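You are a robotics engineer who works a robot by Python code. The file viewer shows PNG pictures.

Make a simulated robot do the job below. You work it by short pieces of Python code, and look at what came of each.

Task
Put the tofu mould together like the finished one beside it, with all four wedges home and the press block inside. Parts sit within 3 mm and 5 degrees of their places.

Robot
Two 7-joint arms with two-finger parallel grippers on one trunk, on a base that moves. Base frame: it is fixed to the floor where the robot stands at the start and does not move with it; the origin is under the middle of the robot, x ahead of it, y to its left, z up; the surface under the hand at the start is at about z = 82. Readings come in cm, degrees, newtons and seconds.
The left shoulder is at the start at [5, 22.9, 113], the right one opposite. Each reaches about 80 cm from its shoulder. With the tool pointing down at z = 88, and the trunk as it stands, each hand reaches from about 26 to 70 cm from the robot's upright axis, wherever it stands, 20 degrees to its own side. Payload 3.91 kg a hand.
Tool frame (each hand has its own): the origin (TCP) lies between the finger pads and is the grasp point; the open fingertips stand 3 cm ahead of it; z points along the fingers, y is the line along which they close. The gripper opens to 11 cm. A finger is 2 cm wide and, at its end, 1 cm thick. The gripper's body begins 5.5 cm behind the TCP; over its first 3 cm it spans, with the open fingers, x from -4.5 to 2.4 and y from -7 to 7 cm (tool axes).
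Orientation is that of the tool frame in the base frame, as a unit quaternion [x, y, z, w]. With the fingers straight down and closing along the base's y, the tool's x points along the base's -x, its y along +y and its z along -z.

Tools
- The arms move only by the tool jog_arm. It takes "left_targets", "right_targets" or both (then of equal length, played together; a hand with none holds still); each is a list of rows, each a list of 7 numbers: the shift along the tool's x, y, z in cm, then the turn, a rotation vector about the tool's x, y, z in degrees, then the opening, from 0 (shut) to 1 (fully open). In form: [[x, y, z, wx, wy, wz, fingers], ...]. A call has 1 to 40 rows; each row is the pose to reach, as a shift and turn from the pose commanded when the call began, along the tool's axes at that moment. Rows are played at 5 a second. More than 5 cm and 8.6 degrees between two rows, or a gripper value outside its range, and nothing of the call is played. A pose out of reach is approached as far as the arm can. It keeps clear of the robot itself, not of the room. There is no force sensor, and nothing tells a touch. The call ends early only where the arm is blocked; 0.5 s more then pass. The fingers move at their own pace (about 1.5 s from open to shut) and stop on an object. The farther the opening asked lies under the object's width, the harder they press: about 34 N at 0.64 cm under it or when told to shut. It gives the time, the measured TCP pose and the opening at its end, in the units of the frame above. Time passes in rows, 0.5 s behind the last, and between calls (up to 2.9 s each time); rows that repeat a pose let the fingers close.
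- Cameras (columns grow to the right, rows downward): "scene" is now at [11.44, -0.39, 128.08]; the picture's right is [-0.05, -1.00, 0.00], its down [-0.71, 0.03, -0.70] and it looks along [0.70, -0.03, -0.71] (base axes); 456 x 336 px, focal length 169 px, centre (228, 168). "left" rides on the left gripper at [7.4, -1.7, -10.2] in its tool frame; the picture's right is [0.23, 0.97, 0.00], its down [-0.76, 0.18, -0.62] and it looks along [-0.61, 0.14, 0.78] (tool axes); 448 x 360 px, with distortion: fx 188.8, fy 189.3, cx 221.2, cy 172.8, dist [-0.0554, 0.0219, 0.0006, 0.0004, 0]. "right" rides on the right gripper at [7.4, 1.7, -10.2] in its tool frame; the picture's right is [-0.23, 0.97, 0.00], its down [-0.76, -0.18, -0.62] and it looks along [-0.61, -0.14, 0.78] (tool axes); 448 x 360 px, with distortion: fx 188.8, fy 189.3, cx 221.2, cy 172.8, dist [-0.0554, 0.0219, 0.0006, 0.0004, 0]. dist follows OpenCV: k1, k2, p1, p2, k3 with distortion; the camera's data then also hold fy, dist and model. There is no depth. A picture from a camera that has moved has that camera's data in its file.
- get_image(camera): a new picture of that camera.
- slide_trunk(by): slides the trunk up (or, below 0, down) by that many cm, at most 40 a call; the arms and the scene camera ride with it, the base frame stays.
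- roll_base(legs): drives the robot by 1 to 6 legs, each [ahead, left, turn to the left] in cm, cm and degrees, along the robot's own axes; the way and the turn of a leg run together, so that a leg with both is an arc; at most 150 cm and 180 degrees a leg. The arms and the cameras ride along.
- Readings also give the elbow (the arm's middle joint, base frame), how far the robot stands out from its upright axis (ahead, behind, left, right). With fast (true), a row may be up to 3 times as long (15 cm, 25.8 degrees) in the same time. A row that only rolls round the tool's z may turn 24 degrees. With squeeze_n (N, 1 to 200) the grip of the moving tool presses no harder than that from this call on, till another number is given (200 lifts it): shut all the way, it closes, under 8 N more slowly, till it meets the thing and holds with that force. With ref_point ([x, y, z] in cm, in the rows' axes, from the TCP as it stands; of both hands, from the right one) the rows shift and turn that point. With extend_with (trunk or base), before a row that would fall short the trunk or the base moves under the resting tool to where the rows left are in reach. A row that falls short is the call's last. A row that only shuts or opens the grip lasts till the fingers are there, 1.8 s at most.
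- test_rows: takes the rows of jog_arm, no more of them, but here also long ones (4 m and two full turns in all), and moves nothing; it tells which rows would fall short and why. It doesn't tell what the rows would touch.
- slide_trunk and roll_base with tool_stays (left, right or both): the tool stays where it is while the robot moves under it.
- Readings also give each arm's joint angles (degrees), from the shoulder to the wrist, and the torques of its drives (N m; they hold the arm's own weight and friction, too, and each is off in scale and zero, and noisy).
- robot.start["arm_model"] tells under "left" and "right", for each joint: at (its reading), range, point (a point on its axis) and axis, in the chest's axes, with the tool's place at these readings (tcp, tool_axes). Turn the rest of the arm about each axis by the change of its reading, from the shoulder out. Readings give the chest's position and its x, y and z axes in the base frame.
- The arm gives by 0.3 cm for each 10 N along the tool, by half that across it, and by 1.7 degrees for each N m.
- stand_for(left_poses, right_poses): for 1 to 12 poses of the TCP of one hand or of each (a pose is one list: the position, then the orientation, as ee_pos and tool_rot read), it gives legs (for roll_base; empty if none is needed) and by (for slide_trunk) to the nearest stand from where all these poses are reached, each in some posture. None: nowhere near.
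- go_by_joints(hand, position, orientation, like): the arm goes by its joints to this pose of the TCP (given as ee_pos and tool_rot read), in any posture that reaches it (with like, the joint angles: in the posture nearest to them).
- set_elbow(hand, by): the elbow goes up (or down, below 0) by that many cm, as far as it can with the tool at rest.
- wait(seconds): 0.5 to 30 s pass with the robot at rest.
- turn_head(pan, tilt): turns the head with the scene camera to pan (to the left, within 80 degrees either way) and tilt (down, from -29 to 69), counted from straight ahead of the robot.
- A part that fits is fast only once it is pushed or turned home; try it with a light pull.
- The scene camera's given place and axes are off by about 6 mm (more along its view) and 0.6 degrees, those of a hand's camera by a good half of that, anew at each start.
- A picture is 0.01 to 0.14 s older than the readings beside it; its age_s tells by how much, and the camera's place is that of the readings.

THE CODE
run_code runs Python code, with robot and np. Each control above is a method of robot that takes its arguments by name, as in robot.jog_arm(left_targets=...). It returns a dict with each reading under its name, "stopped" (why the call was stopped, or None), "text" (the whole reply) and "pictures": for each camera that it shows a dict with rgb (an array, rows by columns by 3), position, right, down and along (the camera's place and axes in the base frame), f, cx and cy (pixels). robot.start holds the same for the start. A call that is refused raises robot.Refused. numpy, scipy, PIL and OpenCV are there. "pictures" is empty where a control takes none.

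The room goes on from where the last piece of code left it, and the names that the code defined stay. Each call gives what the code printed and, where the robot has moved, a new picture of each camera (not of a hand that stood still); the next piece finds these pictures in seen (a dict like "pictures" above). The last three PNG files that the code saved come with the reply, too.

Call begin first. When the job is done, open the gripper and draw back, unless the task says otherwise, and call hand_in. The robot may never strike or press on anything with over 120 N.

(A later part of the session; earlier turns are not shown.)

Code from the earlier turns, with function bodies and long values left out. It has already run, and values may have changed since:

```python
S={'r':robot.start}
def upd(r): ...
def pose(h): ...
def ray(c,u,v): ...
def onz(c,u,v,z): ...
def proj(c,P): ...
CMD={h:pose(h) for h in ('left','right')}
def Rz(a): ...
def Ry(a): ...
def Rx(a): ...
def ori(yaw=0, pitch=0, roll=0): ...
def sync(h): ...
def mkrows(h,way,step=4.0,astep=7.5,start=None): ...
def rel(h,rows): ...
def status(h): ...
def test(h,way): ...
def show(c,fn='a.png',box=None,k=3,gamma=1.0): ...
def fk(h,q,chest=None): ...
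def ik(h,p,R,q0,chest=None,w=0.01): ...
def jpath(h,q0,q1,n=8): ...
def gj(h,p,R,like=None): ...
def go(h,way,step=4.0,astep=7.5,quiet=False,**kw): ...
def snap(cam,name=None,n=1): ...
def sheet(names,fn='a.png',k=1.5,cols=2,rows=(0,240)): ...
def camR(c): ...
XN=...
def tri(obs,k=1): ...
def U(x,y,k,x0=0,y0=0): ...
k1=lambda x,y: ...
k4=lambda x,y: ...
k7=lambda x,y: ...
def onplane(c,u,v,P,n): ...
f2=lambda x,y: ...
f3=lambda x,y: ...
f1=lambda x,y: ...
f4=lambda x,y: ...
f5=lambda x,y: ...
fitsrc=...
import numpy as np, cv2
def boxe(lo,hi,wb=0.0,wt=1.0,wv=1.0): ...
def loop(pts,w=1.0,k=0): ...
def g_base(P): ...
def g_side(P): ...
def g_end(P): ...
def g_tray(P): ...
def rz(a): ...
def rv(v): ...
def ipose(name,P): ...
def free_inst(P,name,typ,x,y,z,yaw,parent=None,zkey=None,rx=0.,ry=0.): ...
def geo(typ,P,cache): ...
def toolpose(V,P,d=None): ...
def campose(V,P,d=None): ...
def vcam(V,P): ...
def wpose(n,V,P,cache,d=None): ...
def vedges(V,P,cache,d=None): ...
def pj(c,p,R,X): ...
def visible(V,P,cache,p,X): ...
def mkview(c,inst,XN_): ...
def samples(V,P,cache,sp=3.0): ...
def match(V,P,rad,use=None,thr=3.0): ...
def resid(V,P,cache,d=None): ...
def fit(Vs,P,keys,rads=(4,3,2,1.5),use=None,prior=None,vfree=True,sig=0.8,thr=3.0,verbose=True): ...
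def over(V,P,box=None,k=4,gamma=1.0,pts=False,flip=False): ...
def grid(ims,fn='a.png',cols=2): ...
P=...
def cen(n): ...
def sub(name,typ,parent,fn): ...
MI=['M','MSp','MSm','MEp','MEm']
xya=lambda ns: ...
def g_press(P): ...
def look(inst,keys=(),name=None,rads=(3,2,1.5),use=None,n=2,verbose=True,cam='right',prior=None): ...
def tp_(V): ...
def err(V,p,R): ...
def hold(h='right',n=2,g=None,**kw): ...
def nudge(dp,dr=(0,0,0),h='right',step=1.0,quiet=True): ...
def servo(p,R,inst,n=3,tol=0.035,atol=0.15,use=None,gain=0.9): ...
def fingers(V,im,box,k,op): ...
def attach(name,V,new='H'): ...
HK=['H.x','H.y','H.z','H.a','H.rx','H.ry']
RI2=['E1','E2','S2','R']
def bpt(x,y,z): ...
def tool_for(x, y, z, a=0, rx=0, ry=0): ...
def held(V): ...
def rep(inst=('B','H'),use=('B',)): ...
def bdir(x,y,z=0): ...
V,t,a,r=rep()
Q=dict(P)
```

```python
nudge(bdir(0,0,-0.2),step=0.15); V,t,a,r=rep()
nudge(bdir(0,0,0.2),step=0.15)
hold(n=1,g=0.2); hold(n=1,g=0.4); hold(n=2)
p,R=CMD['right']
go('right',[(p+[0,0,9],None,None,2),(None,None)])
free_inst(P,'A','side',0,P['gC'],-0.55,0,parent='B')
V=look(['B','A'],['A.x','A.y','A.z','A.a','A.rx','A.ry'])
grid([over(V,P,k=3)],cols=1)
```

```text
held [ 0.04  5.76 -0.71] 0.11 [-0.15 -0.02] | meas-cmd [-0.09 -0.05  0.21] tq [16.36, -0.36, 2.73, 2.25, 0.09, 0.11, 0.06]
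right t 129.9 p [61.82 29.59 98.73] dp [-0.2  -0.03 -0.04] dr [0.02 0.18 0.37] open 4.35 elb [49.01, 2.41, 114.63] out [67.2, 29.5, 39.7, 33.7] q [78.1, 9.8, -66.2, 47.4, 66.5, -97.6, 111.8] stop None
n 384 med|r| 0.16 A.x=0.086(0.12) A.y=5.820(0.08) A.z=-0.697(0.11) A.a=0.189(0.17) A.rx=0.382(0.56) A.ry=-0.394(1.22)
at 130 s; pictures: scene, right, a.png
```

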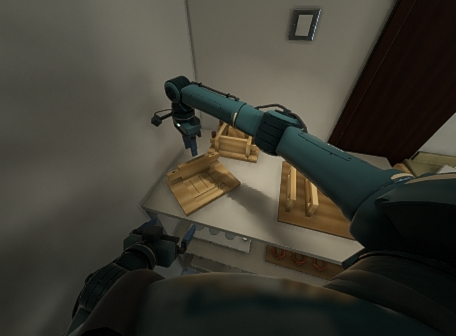

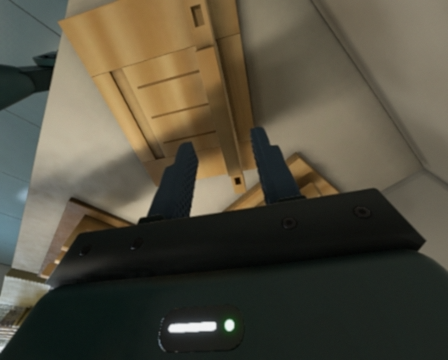

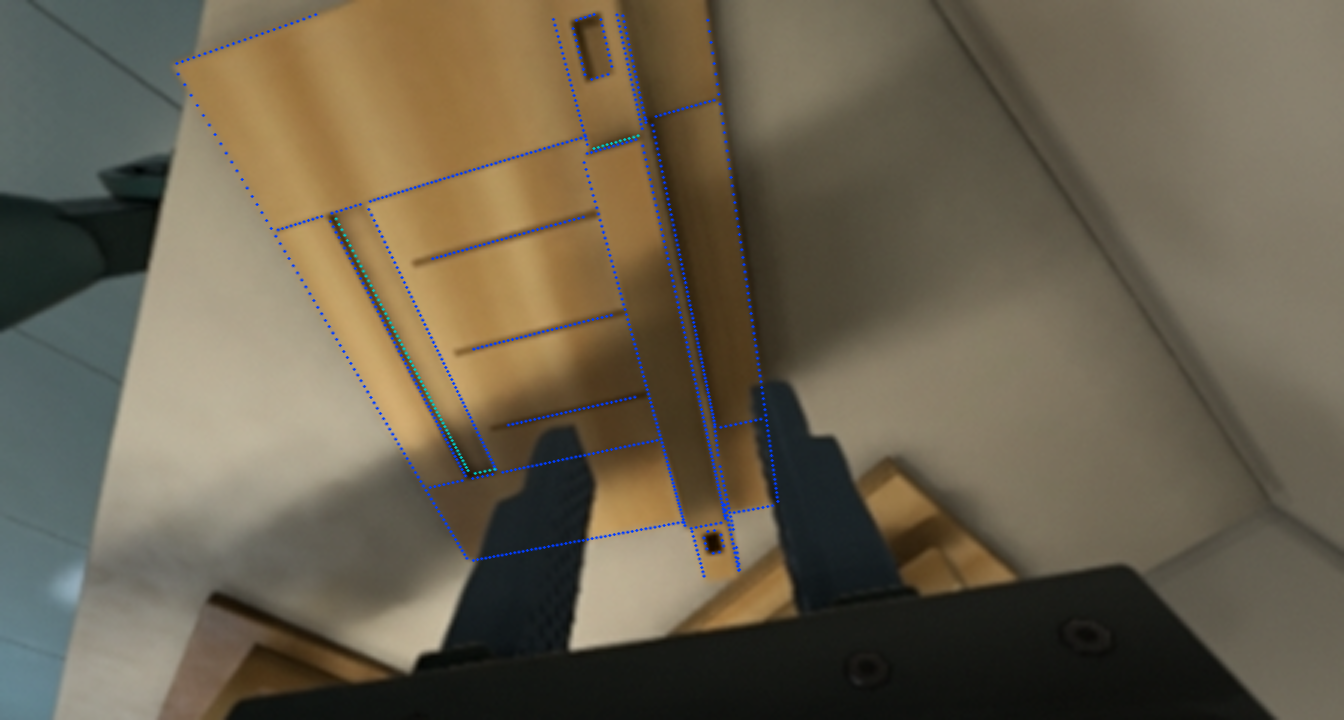

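```python
def pick_board(n,inst,z,yawoff=0):
    tg=np.array([P[n+'.x'],P[n+'.y'],97.0]); Rg=ori(P[n+'.a']+yawoff)
    go('right',[(tg,Rg,0.36,3),(None,None)])
    V=look(inst,[n+'.x',n+'.y',n+'.a'],prior={n+'.x':(P[n+'.x'],0.05),n+'.y':(P[n+'.y'],0.05),n+'.a':(P[n+'.a'],0.1)})
    e,a=err(V,tg,Rg); print('hover err',e,a)
    assert abs(e).max()<0.5
    p,R=CMD['right']; tg[2]=z
    go('right',[([p[0]-e[0],p[1]-e[1],z],None,None,2.0),(None,None)])
    V=servo(tg,Rg,inst,n=3,tol=0.08,atol=0.2)
    return V
go('right',[([61,27,101],None,None,3),([58,0,101],ori(-20),0.36,4),([58,-28,101],ori(-5.8),None,4)])
V=pick_board('S2',RI2,89.6)
grid([over(V,P,k=3)],cols=1)
```

```text
right t 133.6 p [ 58.08 -28.09 100.79] dp [ 0.08 -0.09 -0.21] dr [ 0.35  0.21 -0.04] open 3.94 elb [31.62, -41.12, 127.0] out [43.2, 29.5, 39.7, 62.5] q [57.5, 114.1, -70.7, 107.5, 99.6, -76.0, 35.2] stop None
right t 134.3 p [ 57.89 -28.12  96.8 ] dp [-0.05 -0.16 -0.2 ] dr [ 0.35  0.1  -0.17] open 3.94 elb [32.59, -40.62, 126.57] out [43.2, 29.5, 39.7, 62.5] q [55.5, 112.2, -75.9, 107.0, 97.3, -69.1, 35.8] stop None
n 470 med|r| 0.13 S2.x=57.950(0.03) S2.y=-27.954(0.02) S2.a=-5.837(0.07)
hover err [-0.04 -0.17 -0.15] [ 0.26  0.14 -0.14]
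right t 135.5 p [ 57.99 -27.88  89.54] dp [ 0.01 -0.08 -0.06] dr [ 0.35  0.1  -0.17] open 3.94 elb [35.82, -39.62, 124.91] out [43.2, 29.5, 39.7, 62.2] q [51.2, 106.0, -84.0, 103.6, 93.5, -57.1, 37.9] stop None
  err [-0.05  0.05 -0.15] [ 0.27  0.19 -0.12] meas [ 0.05  0.08 -0.06] n 308
  err [0.02 0.08 0.06] [-0.31  0.15 -0.17] meas [-0.04  0.17  0.07] n 298
  err [ 0.07  0.12 -0.06] [ 0.21 -0.28  0.31] meas [ 0.06  0.14 -0.04] n 314
  err [ 0.02 -0.01  0.11] [-0.25  0.12  0.02] meas [0.14 0.06 0.06] n 295
at 137 s; pictures: scene, right, a.png
```

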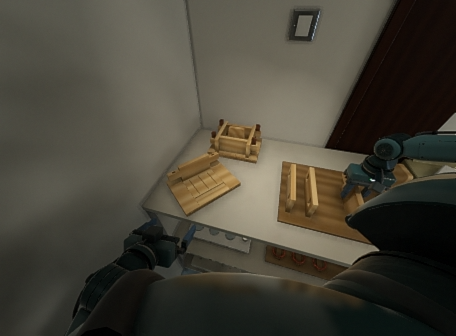

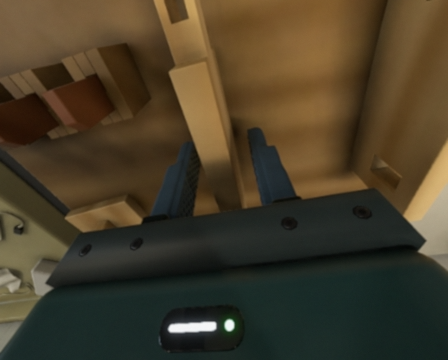

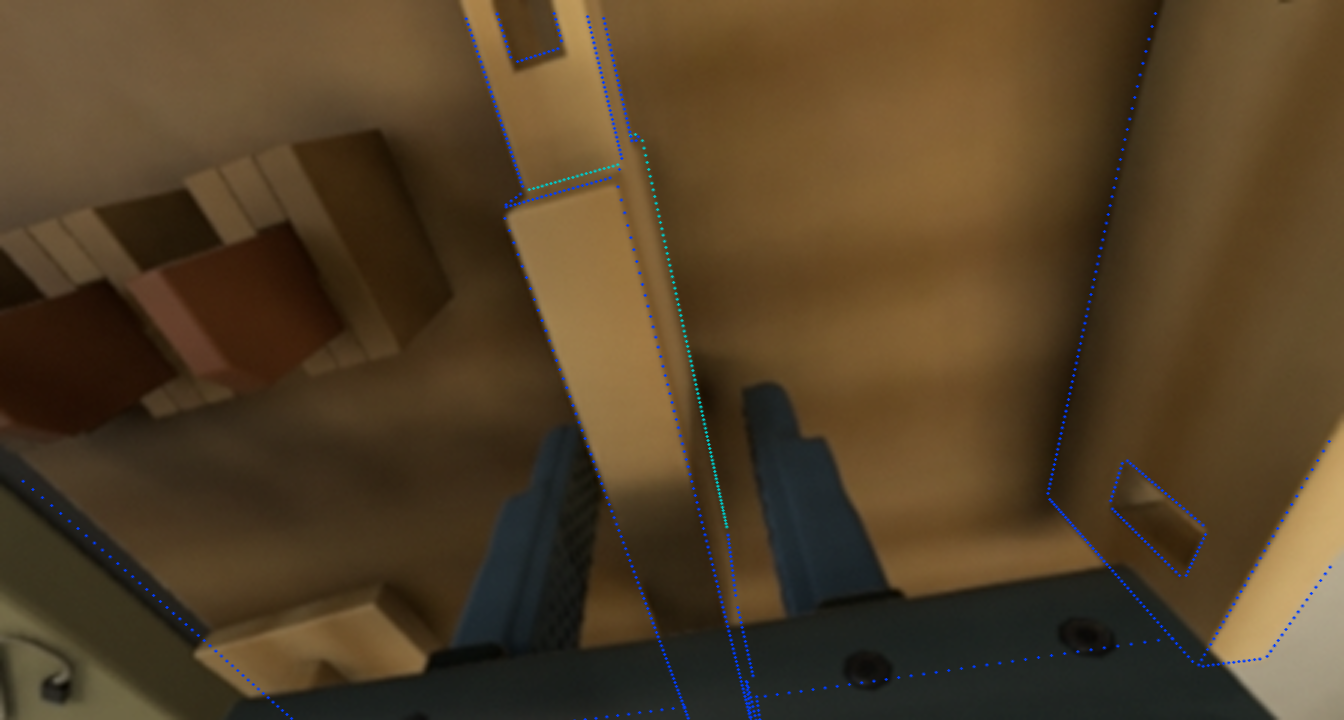

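```python
def grab(n,inst,lift=11):
    hold(n=1,g=0.2); hold(n=1,g=0.0); hold(n=3); status('right')
    V1=look(inst,use=[i for i in inst if i!=n]); attach(n,V1); z0=P['H.z']; 
    print('z from reading',P['rz']-pose('right')[0][2])
    pr={'H.rx':(0,0.3),'H.ry':(P['H.ry'],0.15),'H.a':(0,0.3)}
    p,R=CMD['right']
    go('right',[(p+[0,0,1.5],None,None,0.75),(p+[0,0,lift],None,None,2.5),(None,None)])
    V2=look([i for i in inst if i!=n]+['H'],HK,prior=pr,rads=(5,4,3,2,1.5))
    return V1,V2,z0
V1,V2,z0=grab('S2',RI2)
grid([over(V2,P,k=3)],cols=1)
```

```text
right t 139.0 p [ 58.09 -27.91  89.65] dp [ 0.14  0.11 -0.09] dr [-0.07  0.19 -0.03] open 1.56 elb [35.26, -39.47, 125.02] out [43.2, 29.5, 39.7, 62.2] q [51.1, 106.2, -83.6, 103.9, 93.0, -57.6, 38.4] stop None
n 149 med|r| 0.36 
in hand [-0.07 -0.03 -6.37] -0.013636149595608415 [ 0.25 -0.09  0.  ]
z from reading -6.422657122339928
right t 140.6 p [ 57.85 -28.06 100.78] dp [-0.1  -0.04  0.04] dr [-0.07  0.19 -0.03] open 1.56 elb [31.78, -40.38, 126.99] out [43.2, 29.5, 39.7, 62.3] q [56.6, 114.3, -70.2, 108.1, 99.1, -75.8, 35.9] stop None
n 494 med|r| 0.11 H.x=0.058(0.02) H.y=0.052(0.03) H.z=-6.587(0.05) H.a=0.111(0.12) H.rx=0.192(0.18) H.ry=-0.091(0.14)
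at 141 s; pictures: scene, right, a.png
```

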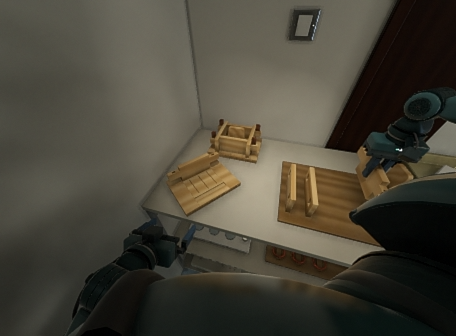

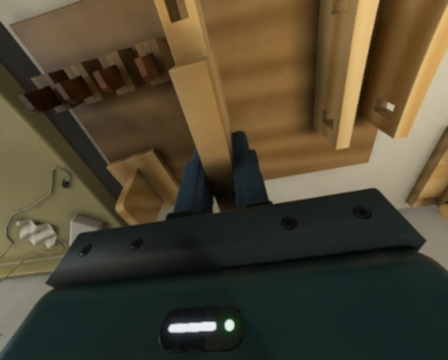

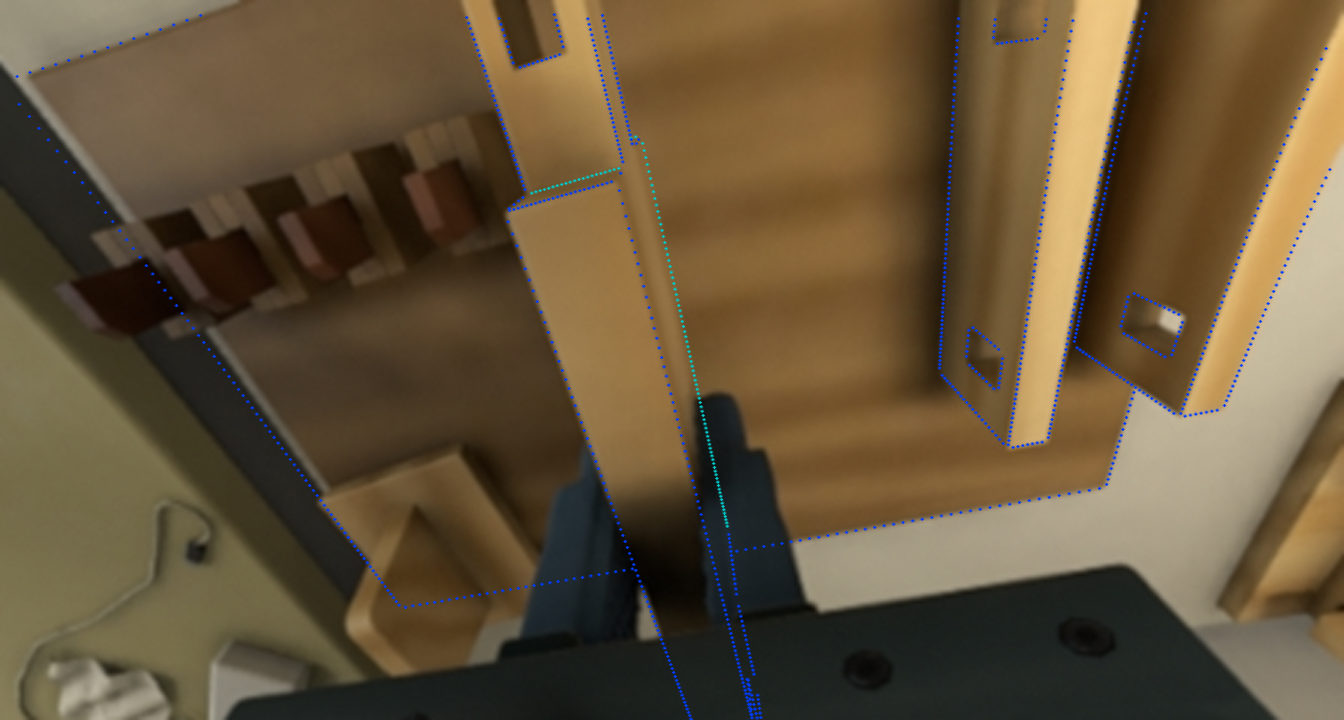

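```python
P.update({'H.x':0.04,'H.y':0.035,'H.z':-6.45,'H.a':0.05,'H.rx':0.08,'H.ry':-0.05})
P.update({'A.x':0.04,'A.y':5.78,'A.z':-0.6,'A.a':0.1,'A.rx':0,'A.ry':0})
tg,Rg=tool_for(0,-P['gC'],1.0); print(tg)
go('right',[([56,-2,101],ori(-20),None,3),([tg[0],tg[1],100.5],Rg,None,3),(None,None)])
go('right',[(tg+[0,0,2],Rg,None,2),(tg,Rg,None,1),(None,None)])
V=servo(tg,Rg,['B','A','H'],n=3,tol=0.05,atol=0.2,use=['B']); print(held(V))
grid([over(V,P,k=3)],cols=1)
```

```text
[53.89 21.17 91.58]
right t 144.7 p [ 53.98  21.22 100.47] dp [ 0.09  0.05 -0.03] dr [ 0.26  0.19 -0.16] open 1.56 elb [52.45, -8.55, 113.16] out [55.9, 29.5, 39.7, 44.2] q [74.0, 30.7, -68.6, 90.5, 76.3, -102.5, 134.1] stop None
right t 146.3 p [53.75 21.13 91.58] dp [-0.14 -0.04 -0.  ] dr [ 0.26  0.19 -0.16] open 1.56 elb [51.33, -9.17, 109.71] out [55.7, 29.5, 39.7, 44.0] q [66.2, 30.6, -73.3, 88.0, 69.8, -92.9, 132.2] stop None
  err [-0.28 -0.01 -0.05] [0.25 0.26 0.02] meas [-0.14 -0.04 -0.  ] n 246
  err [-0.1   0.04  0.05] [-0.15 -0.29  0.11] meas [-0.04 -0.06  0.14] n 226
  err [ 0.17 -0.07  0.07] [-0.24  0.26  0.04] meas [ 0.31 -0.16  0.02] n 228
  err [-0.04 -0.01 -0.08] [ 0.32 -0.13  0.01] meas [ 0.07  0.06 -0.07] n 226
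(array([-0.04, -5.8 ,  0.92]), np.float64(0.014405887900270701), array([0.32, 0.13]))
at 148 s; pictures: scene, right, a.png
```

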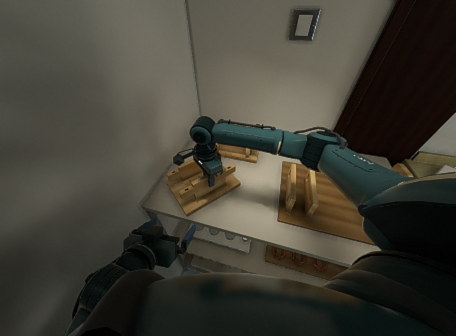

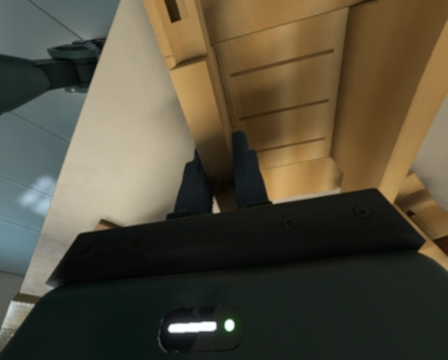

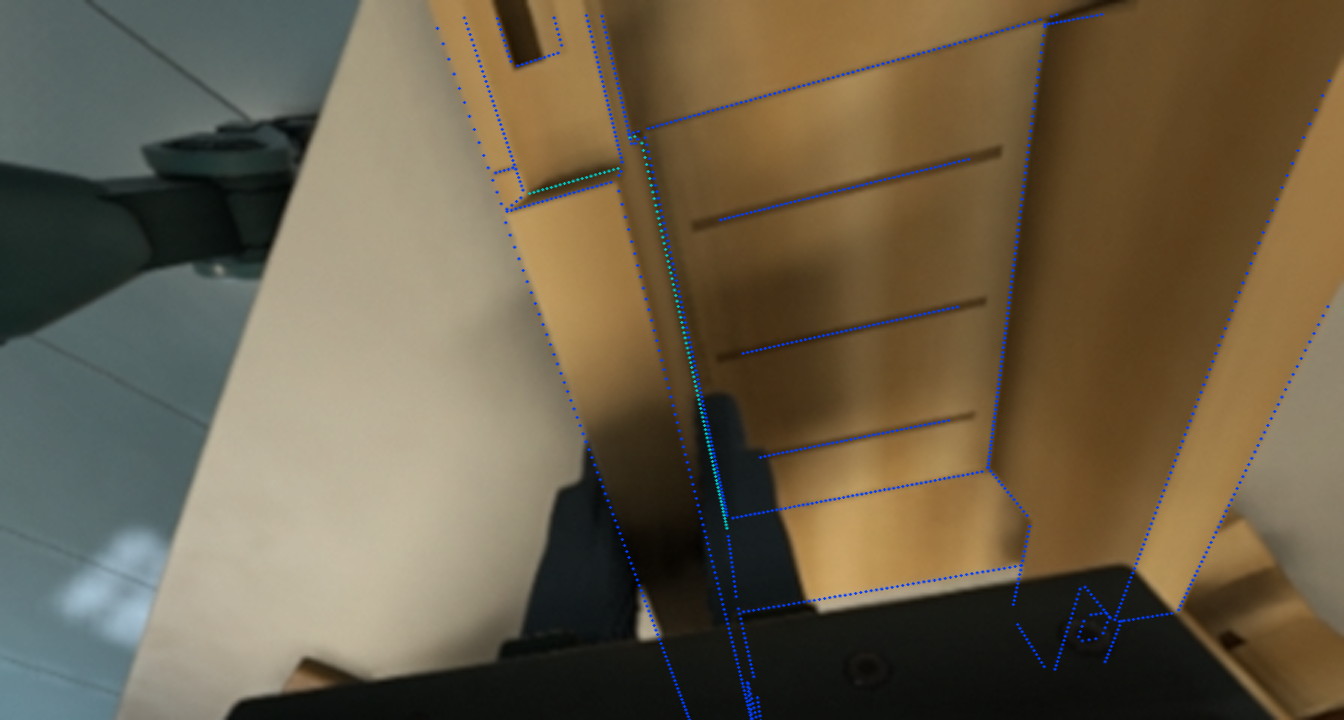

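```python
def look(inst,keys=(),name=None,rads=(4,3,2,1.5),use=None,n=2,verbose=True,cam='right',prior=None,sp=0.09):
    c=snap(cam,name,n); V=mkview(c,inst,XN); V['sig'][:3]=sp; V['sig'][3:]=0.09
    fit([V],P,list(keys),rads=rads,use=use,verbose=verbose,prior=prior)
    return V
I3=('B','A','H')
nudge(bdir(0.02,0,-0.65),step=0.4)
V,t,a,r=rep(I3)
for i in range(3):
    if abs(t[0])<0.05 and abs(t[1]+P['gC'])<0.05: break
    nudge(bdir(-0.8*t[0],-0.8*(t[1]+P['gC']),0)); V,t,a,r=rep(I3)
if abs(t[0])<0.05 and abs(t[1]+P['gC'])<0.05 and abs(a)<0.25:
    nudge([0,0,-0.35-t[2]],step=0.25); V,t,a,r=rep(I3)
```

```text
held [-0.02 -5.82  0.38] 0.01 [0.44 0.08] | meas-cmd [-0.16 -0.01  0.07] tq [14.98, 0.58, 5.35, 2.3, 0.04, 0.06, 0.1]
held [-0.06 -5.83 -0.39] -0.02 [0.44 0.06] | meas-cmd [-0.11  0.02  0.02] tq [14.89, 0.1, 5.14, 1.95, 0.05, 0.06, 0.05]
at 150 s; pictures: scene, right
```

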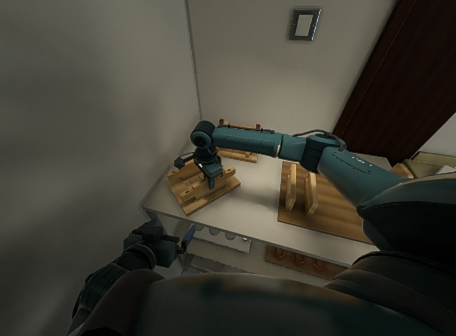

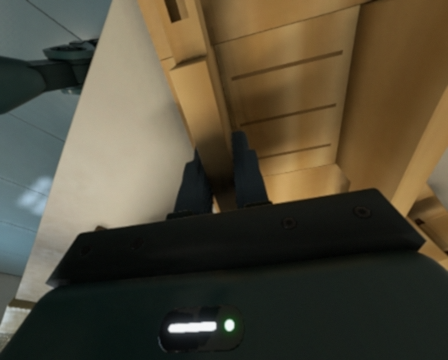

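```python
nudge(bdir(0.03,0.01,-0.3),step=0.15); V,t,a,r=rep(I3)
nudge(bdir(0,0,-0.25),step=0.15); V,t,a,r=rep(I3)
nudge(bdir(0,0,0.2),step=0.15)
hold(n=1,g=0.2); hold(n=1,g=0.4); hold(n=2)
p,R=CMD['right']
go('right',[(p+[0,0,9],None,None,2),(None,None,1.0)])
free_inst(P,'C','side',0,-P['gC'],-0.6,0,parent='B')
VS=[]
for n,p,R in [('a1',[55,25,100],ori(-44,0)),('a2',[54,22,100],ori(5,0)),('a3',[54,20,100],ori(52,0)),('a4',[60,17,100],ori(100,5)),('a5',[62,17,100],ori(140,5))]:
    go('right',[(p,R),(None,None)],quiet=True)
    VS.append(mkview(snap('right',n,2),['B','A','C']+MI,XN))
k6=lambda n:[n+s for s in('.x','.y','.z','.a','.rx','.ry')]
fit(VS,P,xya(['B'])+k6('A')+k6('C'),rads=(3,2,1.5),use=['B','A','C','M','MEp','MEm','MSm'])
grid([over(V,P,box=(70,0,400,220),k=2) for V in VS])
```

```text
held [-0.05 -5.82 -0.57] -0.02 [0.4  0.01] | meas-cmd [-0.18 -0.04  0.1 ] tq [13.99, 0.68, 4.74, 1.85, 0.09, 0.03, 0.1]
held [-0.05 -5.82 -0.57] -0.02 [0.4 0. ] | meas-cmd [-0.18 -0.03  0.35] tq [12.61, 0.4, 3.63, 1.27, 0.12, 0.16, 0.08]
right t 156.3 p [53.97 21.26 98.75] dp [-0.15  0.08 -0.05] dr [0.26 0.09 0.1 ] open 10.98 elb [52.22, -8.34, 112.89] out [57.0, 29.5, 39.7, 44.2] q [72.2, 30.8, -69.7, 90.4, 74.6, -100.4, 133.8] stop None
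n 3062 med|r| 0.16 B.x=57.941(0.01) B.y=25.347(0.02) B.a=-43.404(0.06) A.x=0.033(0.02) A.y=5.828(0.03) A.z=-0.595(0.03) A.a=0.039(0.11) A.rx=0.278(0.23) A.ry=0.009(0.16) C.x=-0.040(0.02) C.y=-5.729(0.03) C.z=-0.593(0.03) C.a=0.049(0.07) C.rx=0.489(0.21) C.ry=0.018(0.16)
at 165 s; pictures: scene, right, a.png
```

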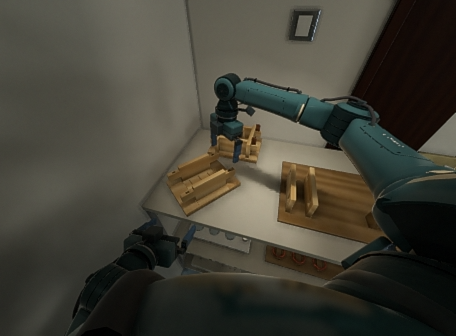

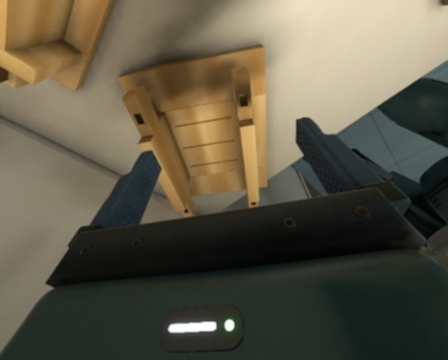

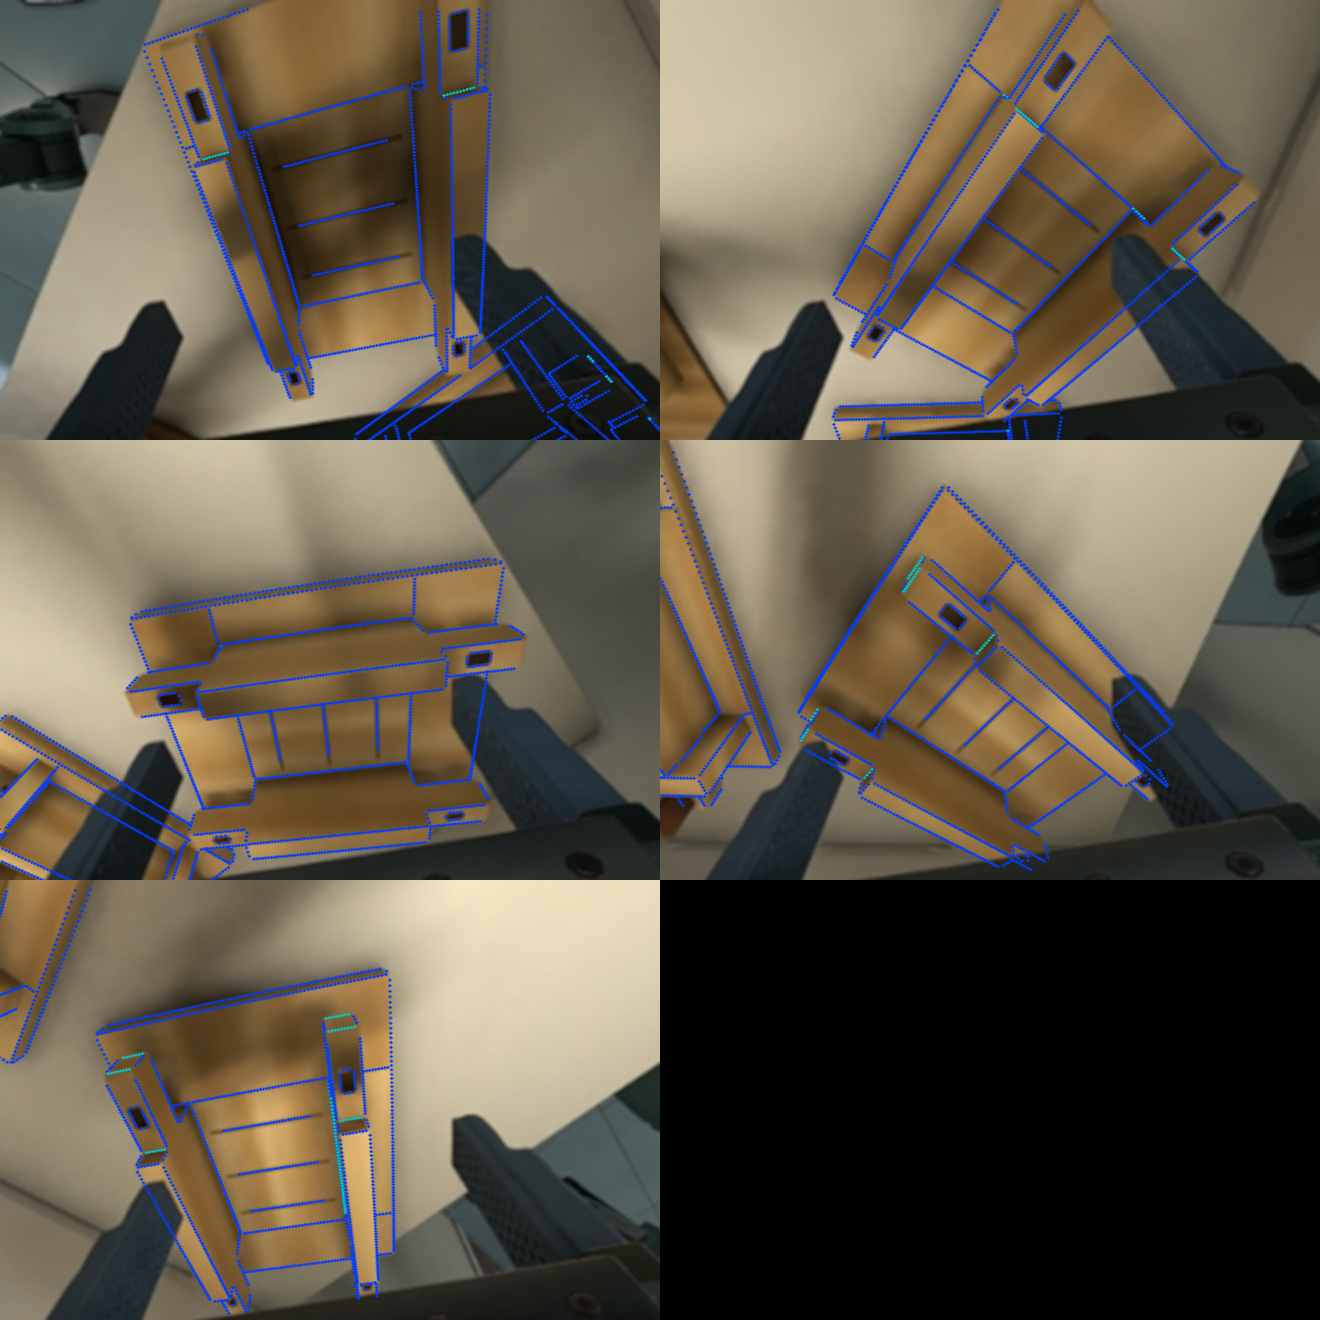

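```python
def servo(p,R,inst,n=3,tol=0.05,atol=0.35,use=None,gain=0.8):
    for i in range(n+1):
        V=look(inst,use=use,verbose=False); e,a=err(V,p,R); print('  err',e,a,'meas',pose('right')[0]-p,'n',len(V['M']['s']))
        if (abs(e).max()<tol and abs(a).max()<atol) or i==n: break
        nudge(-gain*e,-0.6*a*(abs(a)>atol*0.7))
    return V
def pick_board(n,inst,z,off=0):
    tg=np.array([P[n+'.x'],P[n+'.y'],96.5])+rz(P[n+'.a'])@[off,0,0]; Rg=ori(P[n+'.a'])
    go('right',[(tg,Rg,0.36,3),(None,None)])
    V=look(inst,[n+'.x',n+'.y',n+'.a'],prior={n+'.x':(P[n+'.x'],0.03),n+'.y':(P[n+'.y'],0.03),n+'.a':(P[n+'.a'],0.1)})
    e,a=err(V,tg,Rg); print('hover err',e,a)
    assert abs(e).max()<0.5
    p,R=CMD['right']; tg[2]=z
    go('right',[([p[0]-e[0],p[1]-e[1],z],None,None,2.0),(None,None)])
    V=servo(tg,Rg,inst,n=3,tol=0.1,atol=0.3)
    return V
go('right',[([60,5,102],ori(70),0.36,4),([57,-14,101],ori(-5.7),None,4)])
V=pick_board('E2',['E1','E2','R'],89.2,-1.5)
grid([over(V,P,k=3)],cols=1)
```

```text
right t 169.5 p [ 56.79 -14.09 100.91] dp [-0.21 -0.09 -0.09] dr [ 0.23  0.1  -0.14] open 3.98 elb [38.83, -38.35, 121.47] out [43.2, 29.5, 39.6, 59.8] q [67.5, 96.9, -69.8, 118.5, 91.5, -86.8, 62.9] stop None
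right t 170.2 p [ 56.72 -14.5   96.22] dp [-0.07 -0.04 -0.28] dr [ 0.13  0.22 -0.02] open 3.98 elb [38.84, -38.07, 121.32] out [43.2, 29.5, 39.6, 59.8] q [62.6, 96.5, -74.4, 118.0, 87.4, -78.3, 62.7] stop None
n 322 med|r| 0.14 E2.x=58.281(0.03) E2.y=-14.604(0.02) E2.a=-5.710(0.08)
hover err [-0.15  0.04 -0.26] [0.15 0.19 0.07]
right t 171.4 p [ 56.93 -14.42  89.03] dp [-0.    0.08 -0.17] dr [ 0.13  0.22 -0.02] open 3.98 elb [40.91, -36.91, 119.69] out [43.2, 29.5, 39.6, 59.7] q [55.8, 92.0, -80.2, 113.4, 81.1, -67.2, 63.8] stop None
  err [ 0.19 -0.04 -0.18] [0.13 0.23 0.03] meas [ 0.14  0.04 -0.17] n 367
  err [-0.03  0.04  0.06] [0.16 0.14 0.12] meas [0.   0.13 0.06] n 345
at 172 s; pictures: scene, right, a.png
```

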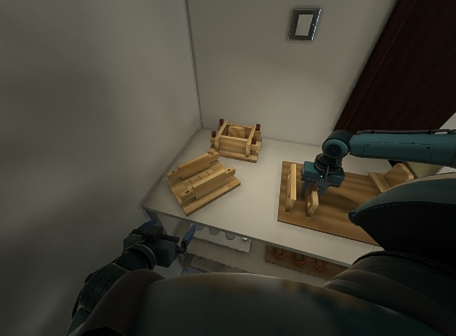

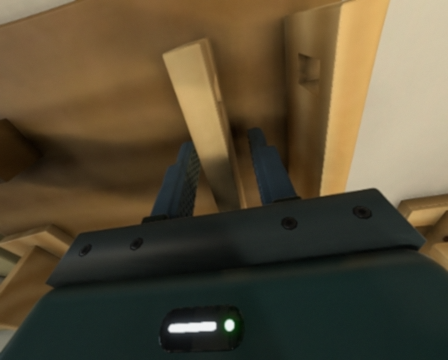

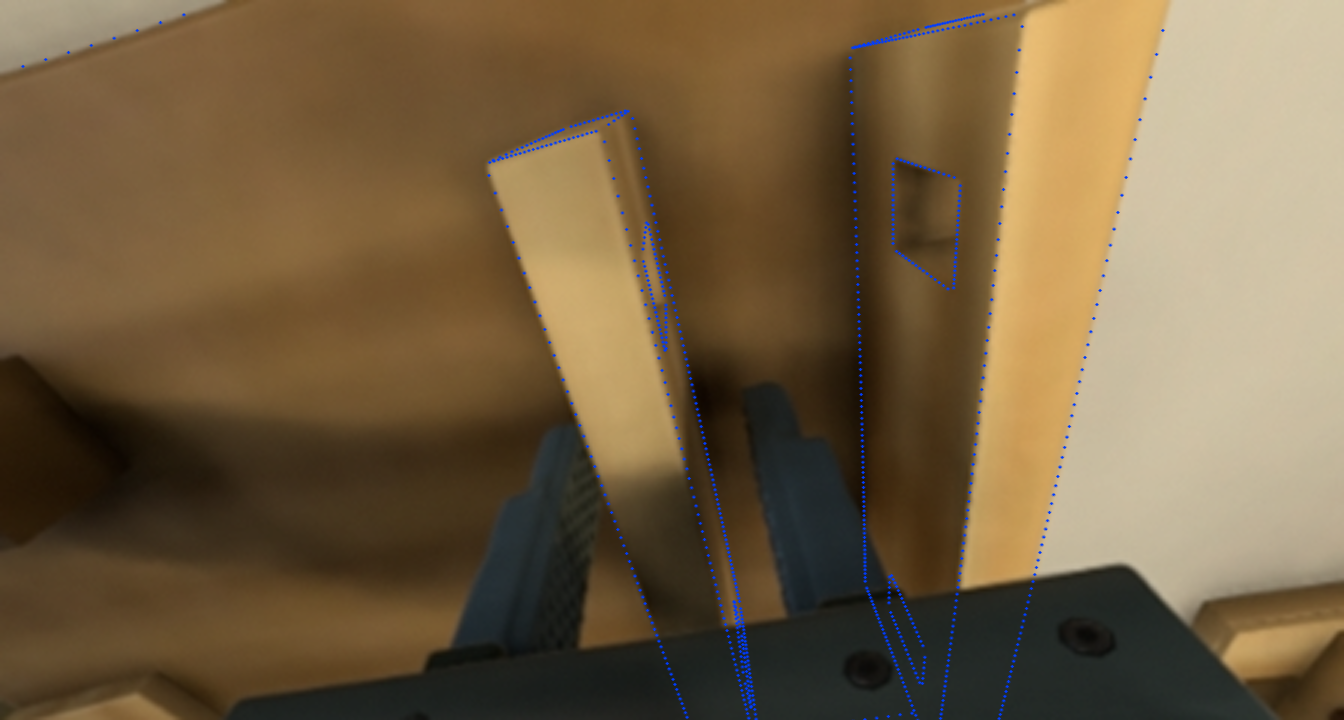

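```python
fitsrc=fitsrc.replace("(abs(T@T.T)>0.8)).any(1)","(abs(T@T.T)>0.8)&((w!=0.2)[None]|(w==0.2)[:,None])).any(1)")
exec(fitsrc.split("INST={}")[1].split("\n",1)[1])
V1,V2,z0=grab('E2',['E1','E2','R'],lift=11.5)
grid([over(V2,P,k=3,pts=True)],cols=1)
```

```text
right t 174.1 p [ 56.79 -14.33  89.27] dp [ 0.01  0.14 -0.07] dr [0.11 0.13 0.21] open 1.54 elb [41.03, -37.12, 120.09] out [43.2, 29.5, 39.6, 59.7] q [55.9, 92.4, -80.0, 114.1, 81.2, -67.5, 64.1] stop None
n 226 med|r| 0.30 
in hand [ 1.56 -0.03 -6.11] -0.08557861438151751 [-0.14 -0.12 -0.  ]
z from reading -6.042657122339918
right t 175.9 p [ 56.68 -14.56 100.73] dp [-0.1  -0.09 -0.11] dr [0.23 0.13 0.21] open 1.54 elb [38.22, -38.32, 122.0] out [43.2, 29.5, 39.6, 59.8] q [63.7, 98.1, -66.9, 118.8, 91.9, -85.6, 61.9] stop None
n 354 med|r| 0.13 H.x=1.559(0.02) H.y=0.037(0.03) H.z=-6.272(0.07) H.a=-0.014(0.14) H.rx=0.071(0.22) H.ry=-0.122(0.14)
at 176 s; pictures: scene, right, a.png
```

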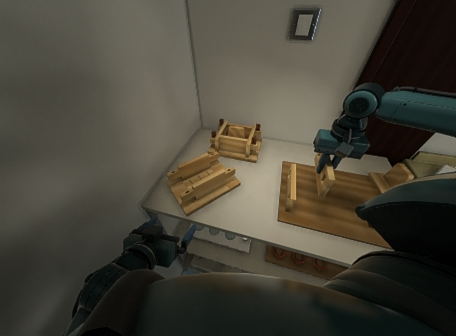

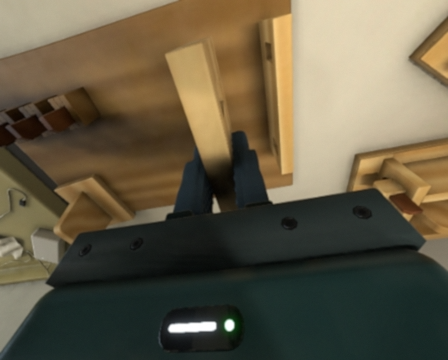

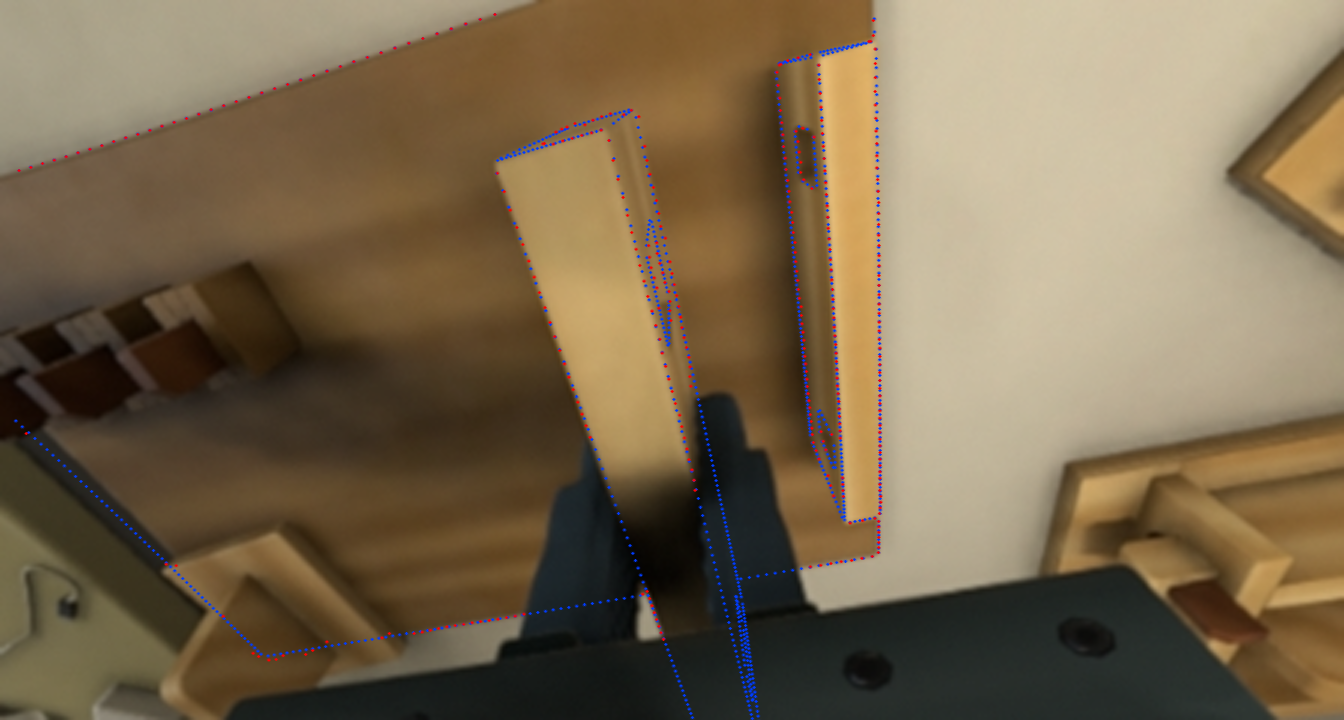

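```python
P.update({'H.x':1.56,'H.y':0.03,'H.z':-6.1,'H.a':-0.02,'H.rx':0.03,'H.ry':-0.12})
I4=['B','A','C','H']+MI
tg,Rg=tool_for(12.6,0,1.0,90); print(tg)
go('right',[([61,0,101],ori(20),None,3),([tg[0],tg[1],100.5],Rg,None,3),(None,None)])
V,t,a,r=rep(I4,('B','A','C'))
assert abs(t[0]-12.6)<0.3
go('right',[(tg+[0,0,2],Rg,None,1.5),(tg,Rg,None,1),(None,None)])
tg,Rg=tool_for(12.4,0,0.5,90)
V=servo(tg,Rg,I4,n=3,tol=0.06,use=['B','A','C']); print(held(V))
grid([over(V,P,k=3)],cols=1)
```

```text
[66.05 15.55 91.24]
right t 178.9 p [ 65.99  15.62 100.43] dp [-0.06  0.07 -0.07] dr [ 0.21 -0.02  0.05] open 1.54 elb [52.79, -10.79, 115.23] out [61.4, 29.5, 39.7, 46.8] q [76.8, 36.2, -68.5, 71.8, 75.6, -99.3, 20.8] stop None
held [12.58  0.04 10.3 ] 89.96 [ 0.08 -0.06] | meas-cmd [-0.06  0.07 -0.07] tq [16.49, 0.99, 5.64, 1.19, 0.14, 0.03, 0.06]
right t 180.8 p [65.94 15.63 91.05] dp [-0.11  0.08 -0.19] dr [0.12 0.2  0.05] open 1.54 elb [51.93, -11.05, 111.57] out [61.3, 29.5, 39.6, 46.1] q [69.4, 35.2, -72.6, 68.8, 72.8, -88.7, 19.6] stop None
  err [-0.01 -0.07  0.43] [ 0.08  0.1  -0.05] meas [ 0.03 -0.05  0.31] n 451
  err [-0.01 -0.09  0.21] [ 0.12  0.07 -0.13] meas [-0.06 -0.16  0.18] n 448
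  err [-0.02  0.02  0.03] [ 0.08  0.03 -0.09] meas [0.06 0.08 0.01] n 449
(array([12.37,  0.01,  0.53]), np.float64(89.90688672535273), array([ 0.08, -0.04]))
at 182 s; pictures: scene, right, a.png
```

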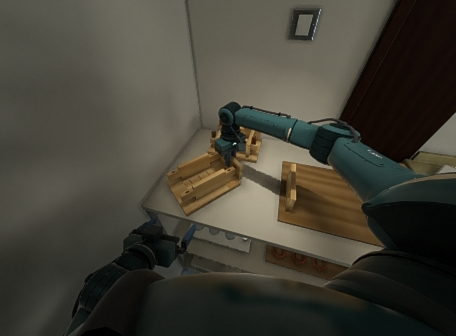

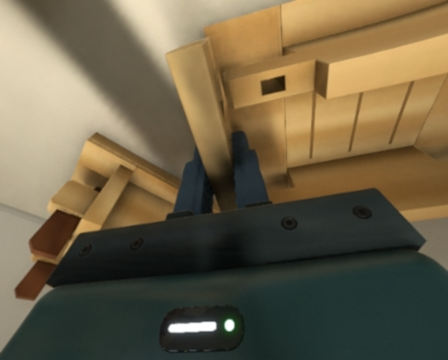

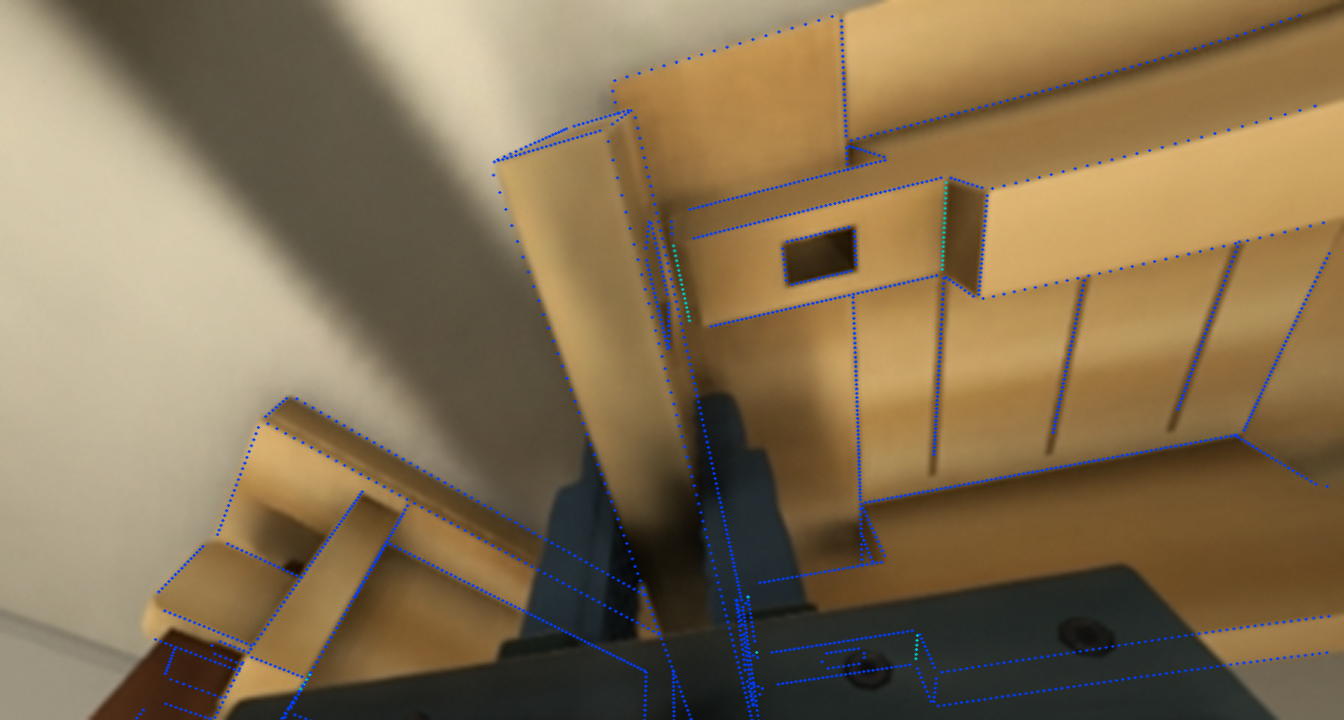

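```python
def rep(inst=('B','H'),use=('B',)):
    V=look(list(inst),use=list(use),verbose=False); t,a,r=held(V); Rb=rz(P['B.a'])
    print('held',t,round(a,2),r,'| meas-cmd',Rb.T@(pose('right')[0]-CMD['right'][0]),'vis-meas',Rb.T@V['d'][:3],'tq',S['r']['right_joint torques']); return V,t,a,r
U4=('B','A','C')
nudge(bdir(-0.15,0,-0.35),step=0.2); V,t,a,r=rep(I4,U4)
for i in range(3):
    nudge(bdir(0,0,-0.15),step=0.2); V,t,a,r=rep(I4,U4)
```

```text
held [12.24  0.04  0.19] 89.94 [ 0.06 -0.09] | meas-cmd [-0.2   0.08  0.05] vis-meas [ 0.07 -0.1  -0.  ] tq [15.88, 2.13, 5.18, 2.08, 0.07, -0.01, 0.14]
held [12.34  0.04  0.04] 89.91 [0.15 0.03] | meas-cmd [ 0.03 -0.04  0.04] vis-meas [-0.04  0.01  0.01] tq [15.94, 1.71, 4.89, 2.05, 0.08, 0.06, 0.11]
held [12.26  0.02 -0.07] 89.91 [0.06 0.04] | meas-cmd [-0.07 -0.08  0.11] vis-meas [-0.01 -0.02 -0.01] tq [15.66, 1.72, 4.74, 1.67, 0.24, 0.0, 0.11]
held [12.23  0.   -0.08] 89.9 [0.14 0.06] | meas-cmd [-0.07 -0.08  0.26] vis-meas [-0.03 -0.03 -0.02] tq [14.62, 1.58, 4.44, 1.86, 0.08, 0.05, 0.15]
at 184 s; pictures: scene, right
```

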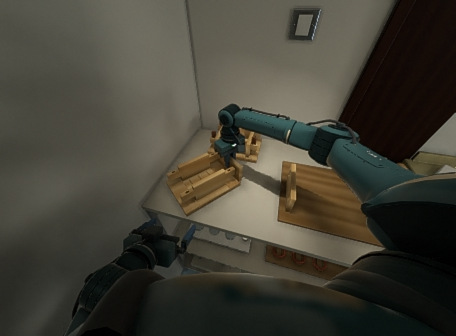

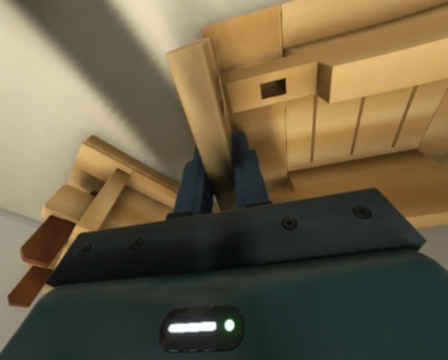

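```python
nudge(bdir(0,0,0.25),step=0.2); V,t,a,r=rep(I4,U4)
Rb=rz(P['B.a'])
for i in range(4):
    nudge(bdir(-0.3,-0.5*t[1] if abs(t[1])>0.04 else 0,0),step=0.15); x0=t[0]; V,t,a,r=rep(I4,U4)
    lag=(Rb.T@(pose('right')[0]-CMD['right'][0]))[0]
    if abs(lag)>0.25 or abs((Rb.T@V['d'][:3])[0])>0.18: print('check'); break
grid([over(V,P,k=3)],cols=1)
```

```text
held [12.23  0.   -0.07] 89.91 [0.08 0.04] | meas-cmd [-0.09 -0.1   0.02] vis-meas [-0.03 -0.01 -0.02] tq [16.47, 2.08, 5.39, 1.92, 0.26, -0.13, 0.17]
held [12.05 -0.02 -0.07] 89.87 [ 0.08 -0.01] | meas-cmd [ 0.01 -0.02 -0.05] vis-meas [-0.01 -0.09  0.03] tq [16.23, 0.84, 4.76, 1.5, 0.18, -0.07, 0.11]
held [11.7  -0.02 -0.08] 89.86 [0.15 0.01] | meas-cmd [-0.23 -0.12 -0.12] vis-meas [ 0.13 -0.02  0.06] tq [17.05, 0.97, 5.36, 1.67, 0.14, -0.05, 0.06]
held [11.44  0.   -0.04] 89.9 [ 0.12 -0.03] | meas-cmd [-0.16 -0.04  0.06] vis-meas [ 0.12 -0.06 -0.  ] tq [16.82, 1.16, 4.9, 1.72, 0.0, -0.08, 0.13]
held [11.13 -0.03 -0.07] 89.9 [ 0.11 -0.01] | meas-cmd [-0.12 -0.13 -0.12] vis-meas [ 0.1  -0.01  0.1 ] tq [15.85, 1.75, 4.92, 2.11, 0.14, -0.05, 0.1]
at 188 s; pictures: scene, right, a.png
```

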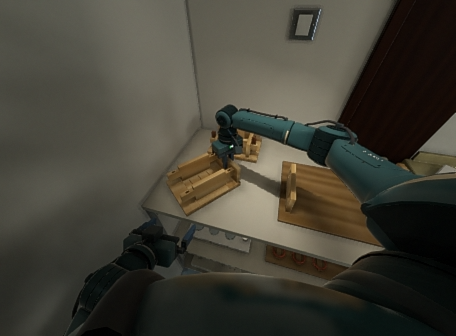

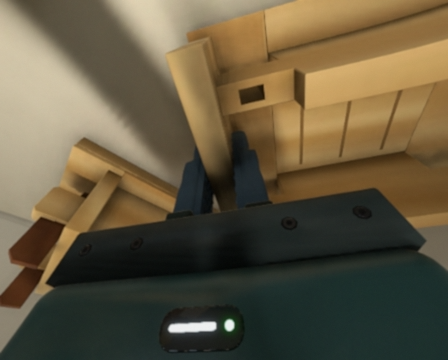

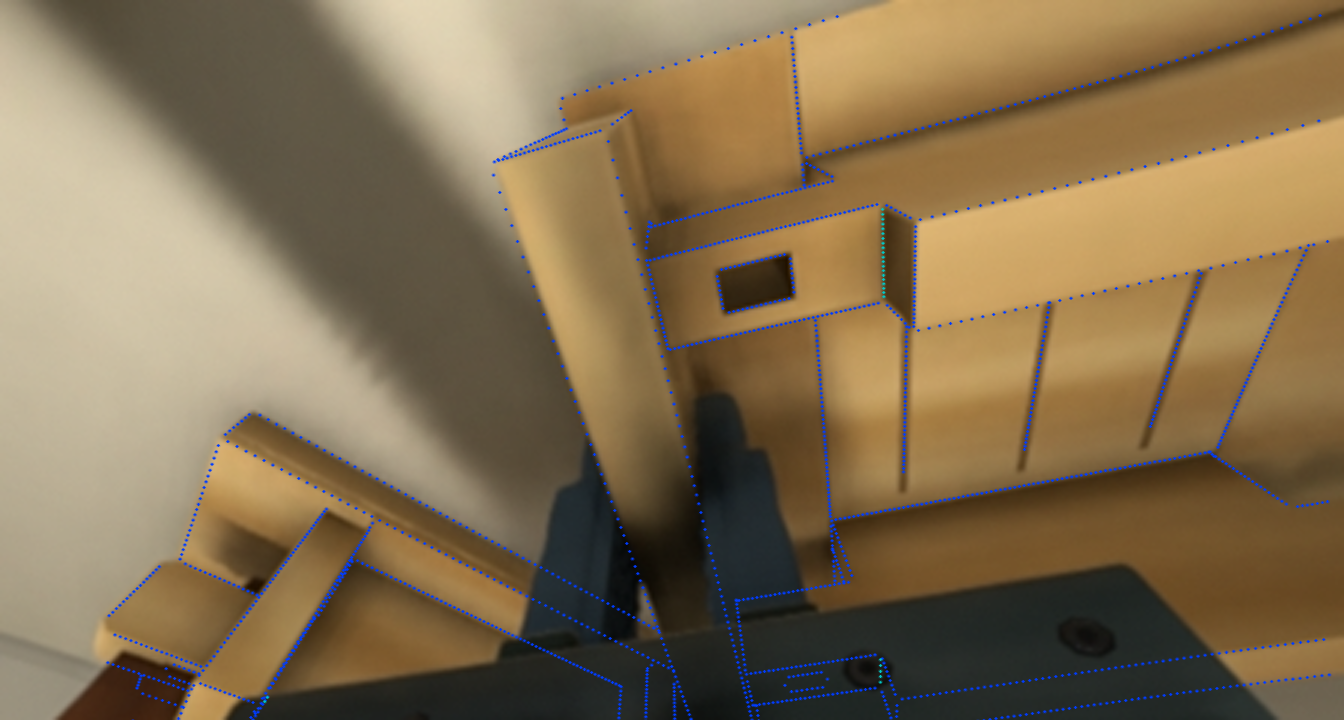

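```python
def slide(sgn,goal,t,inst,use,stepl=0.8):
    for i in range(12):
        rem=sgn*t[0]-goal
        if rem<0.06: break
        d=min(stepl,rem)
        nudge(bdir(-sgn*d,-0.6*t[1] if abs(t[1])>0.04 else 0,0.05 if (pose('right')[0]-CMD['right'][0])[2]>0.1 else 0),step=0.25); x0=t[0]; V,t,a,r=rep(inst,use)
        if abs(x0-t[0])<0.4*d-0.05 or abs((Rb.T@V['d'][:3])[0])>0.25: print('check'); break
    return V,t
V,t=slide(1,7.4,t,I4,U4)
grid([over(V,P,k=3)],cols=1)
```

```text
held [10.36 -0.03 -0.05] 89.88 [0.17 0.  ] | meas-cmd [-0.06 -0.06 -0.04] vis-meas [ 0.08 -0.06  0.07] tq [16.73, 1.17, 4.97, 1.69, 0.06, -0.1, 0.14]
held [ 9.5  -0.05 -0.05] 89.84 [0.16 0.07] | meas-cmd [-0.07 -0.11  0.06] vis-meas [ 0.04 -0.03 -0.04] tq [16.24, 2.19, 5.29, 2.0, 0.1, -0.1, 0.14]
held [ 8.73 -0.   -0.07] 89.93 [0.1  0.01] | meas-cmd [-0.12 -0.14  0.02] vis-meas [ 0.07  0.01 -0.02] tq [16.33, 1.38, 5.2, 2.14, 0.1, 0.03, 0.12]
held [ 7.86 -0.01 -0.09] 89.93 [0.1  0.03] | meas-cmd [-0.09 -0.01 -0.05] vis-meas [ 0.01 -0.1   0.02] tq [16.27, 1.16, 5.18, 1.63, 0.1, 0.1, 0.11]
held [ 7.45 -0.   -0.1 ] 89.93 [0.09 0.05] | meas-cmd [-0.18 -0.05  0.  ] vis-meas [ 0.14 -0.06 -0.02] tq [15.9, 0.92, 4.93, 2.15, 0.08, 0.05, 0.14]
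at 193 s; pictures: scene, right, a.png
```

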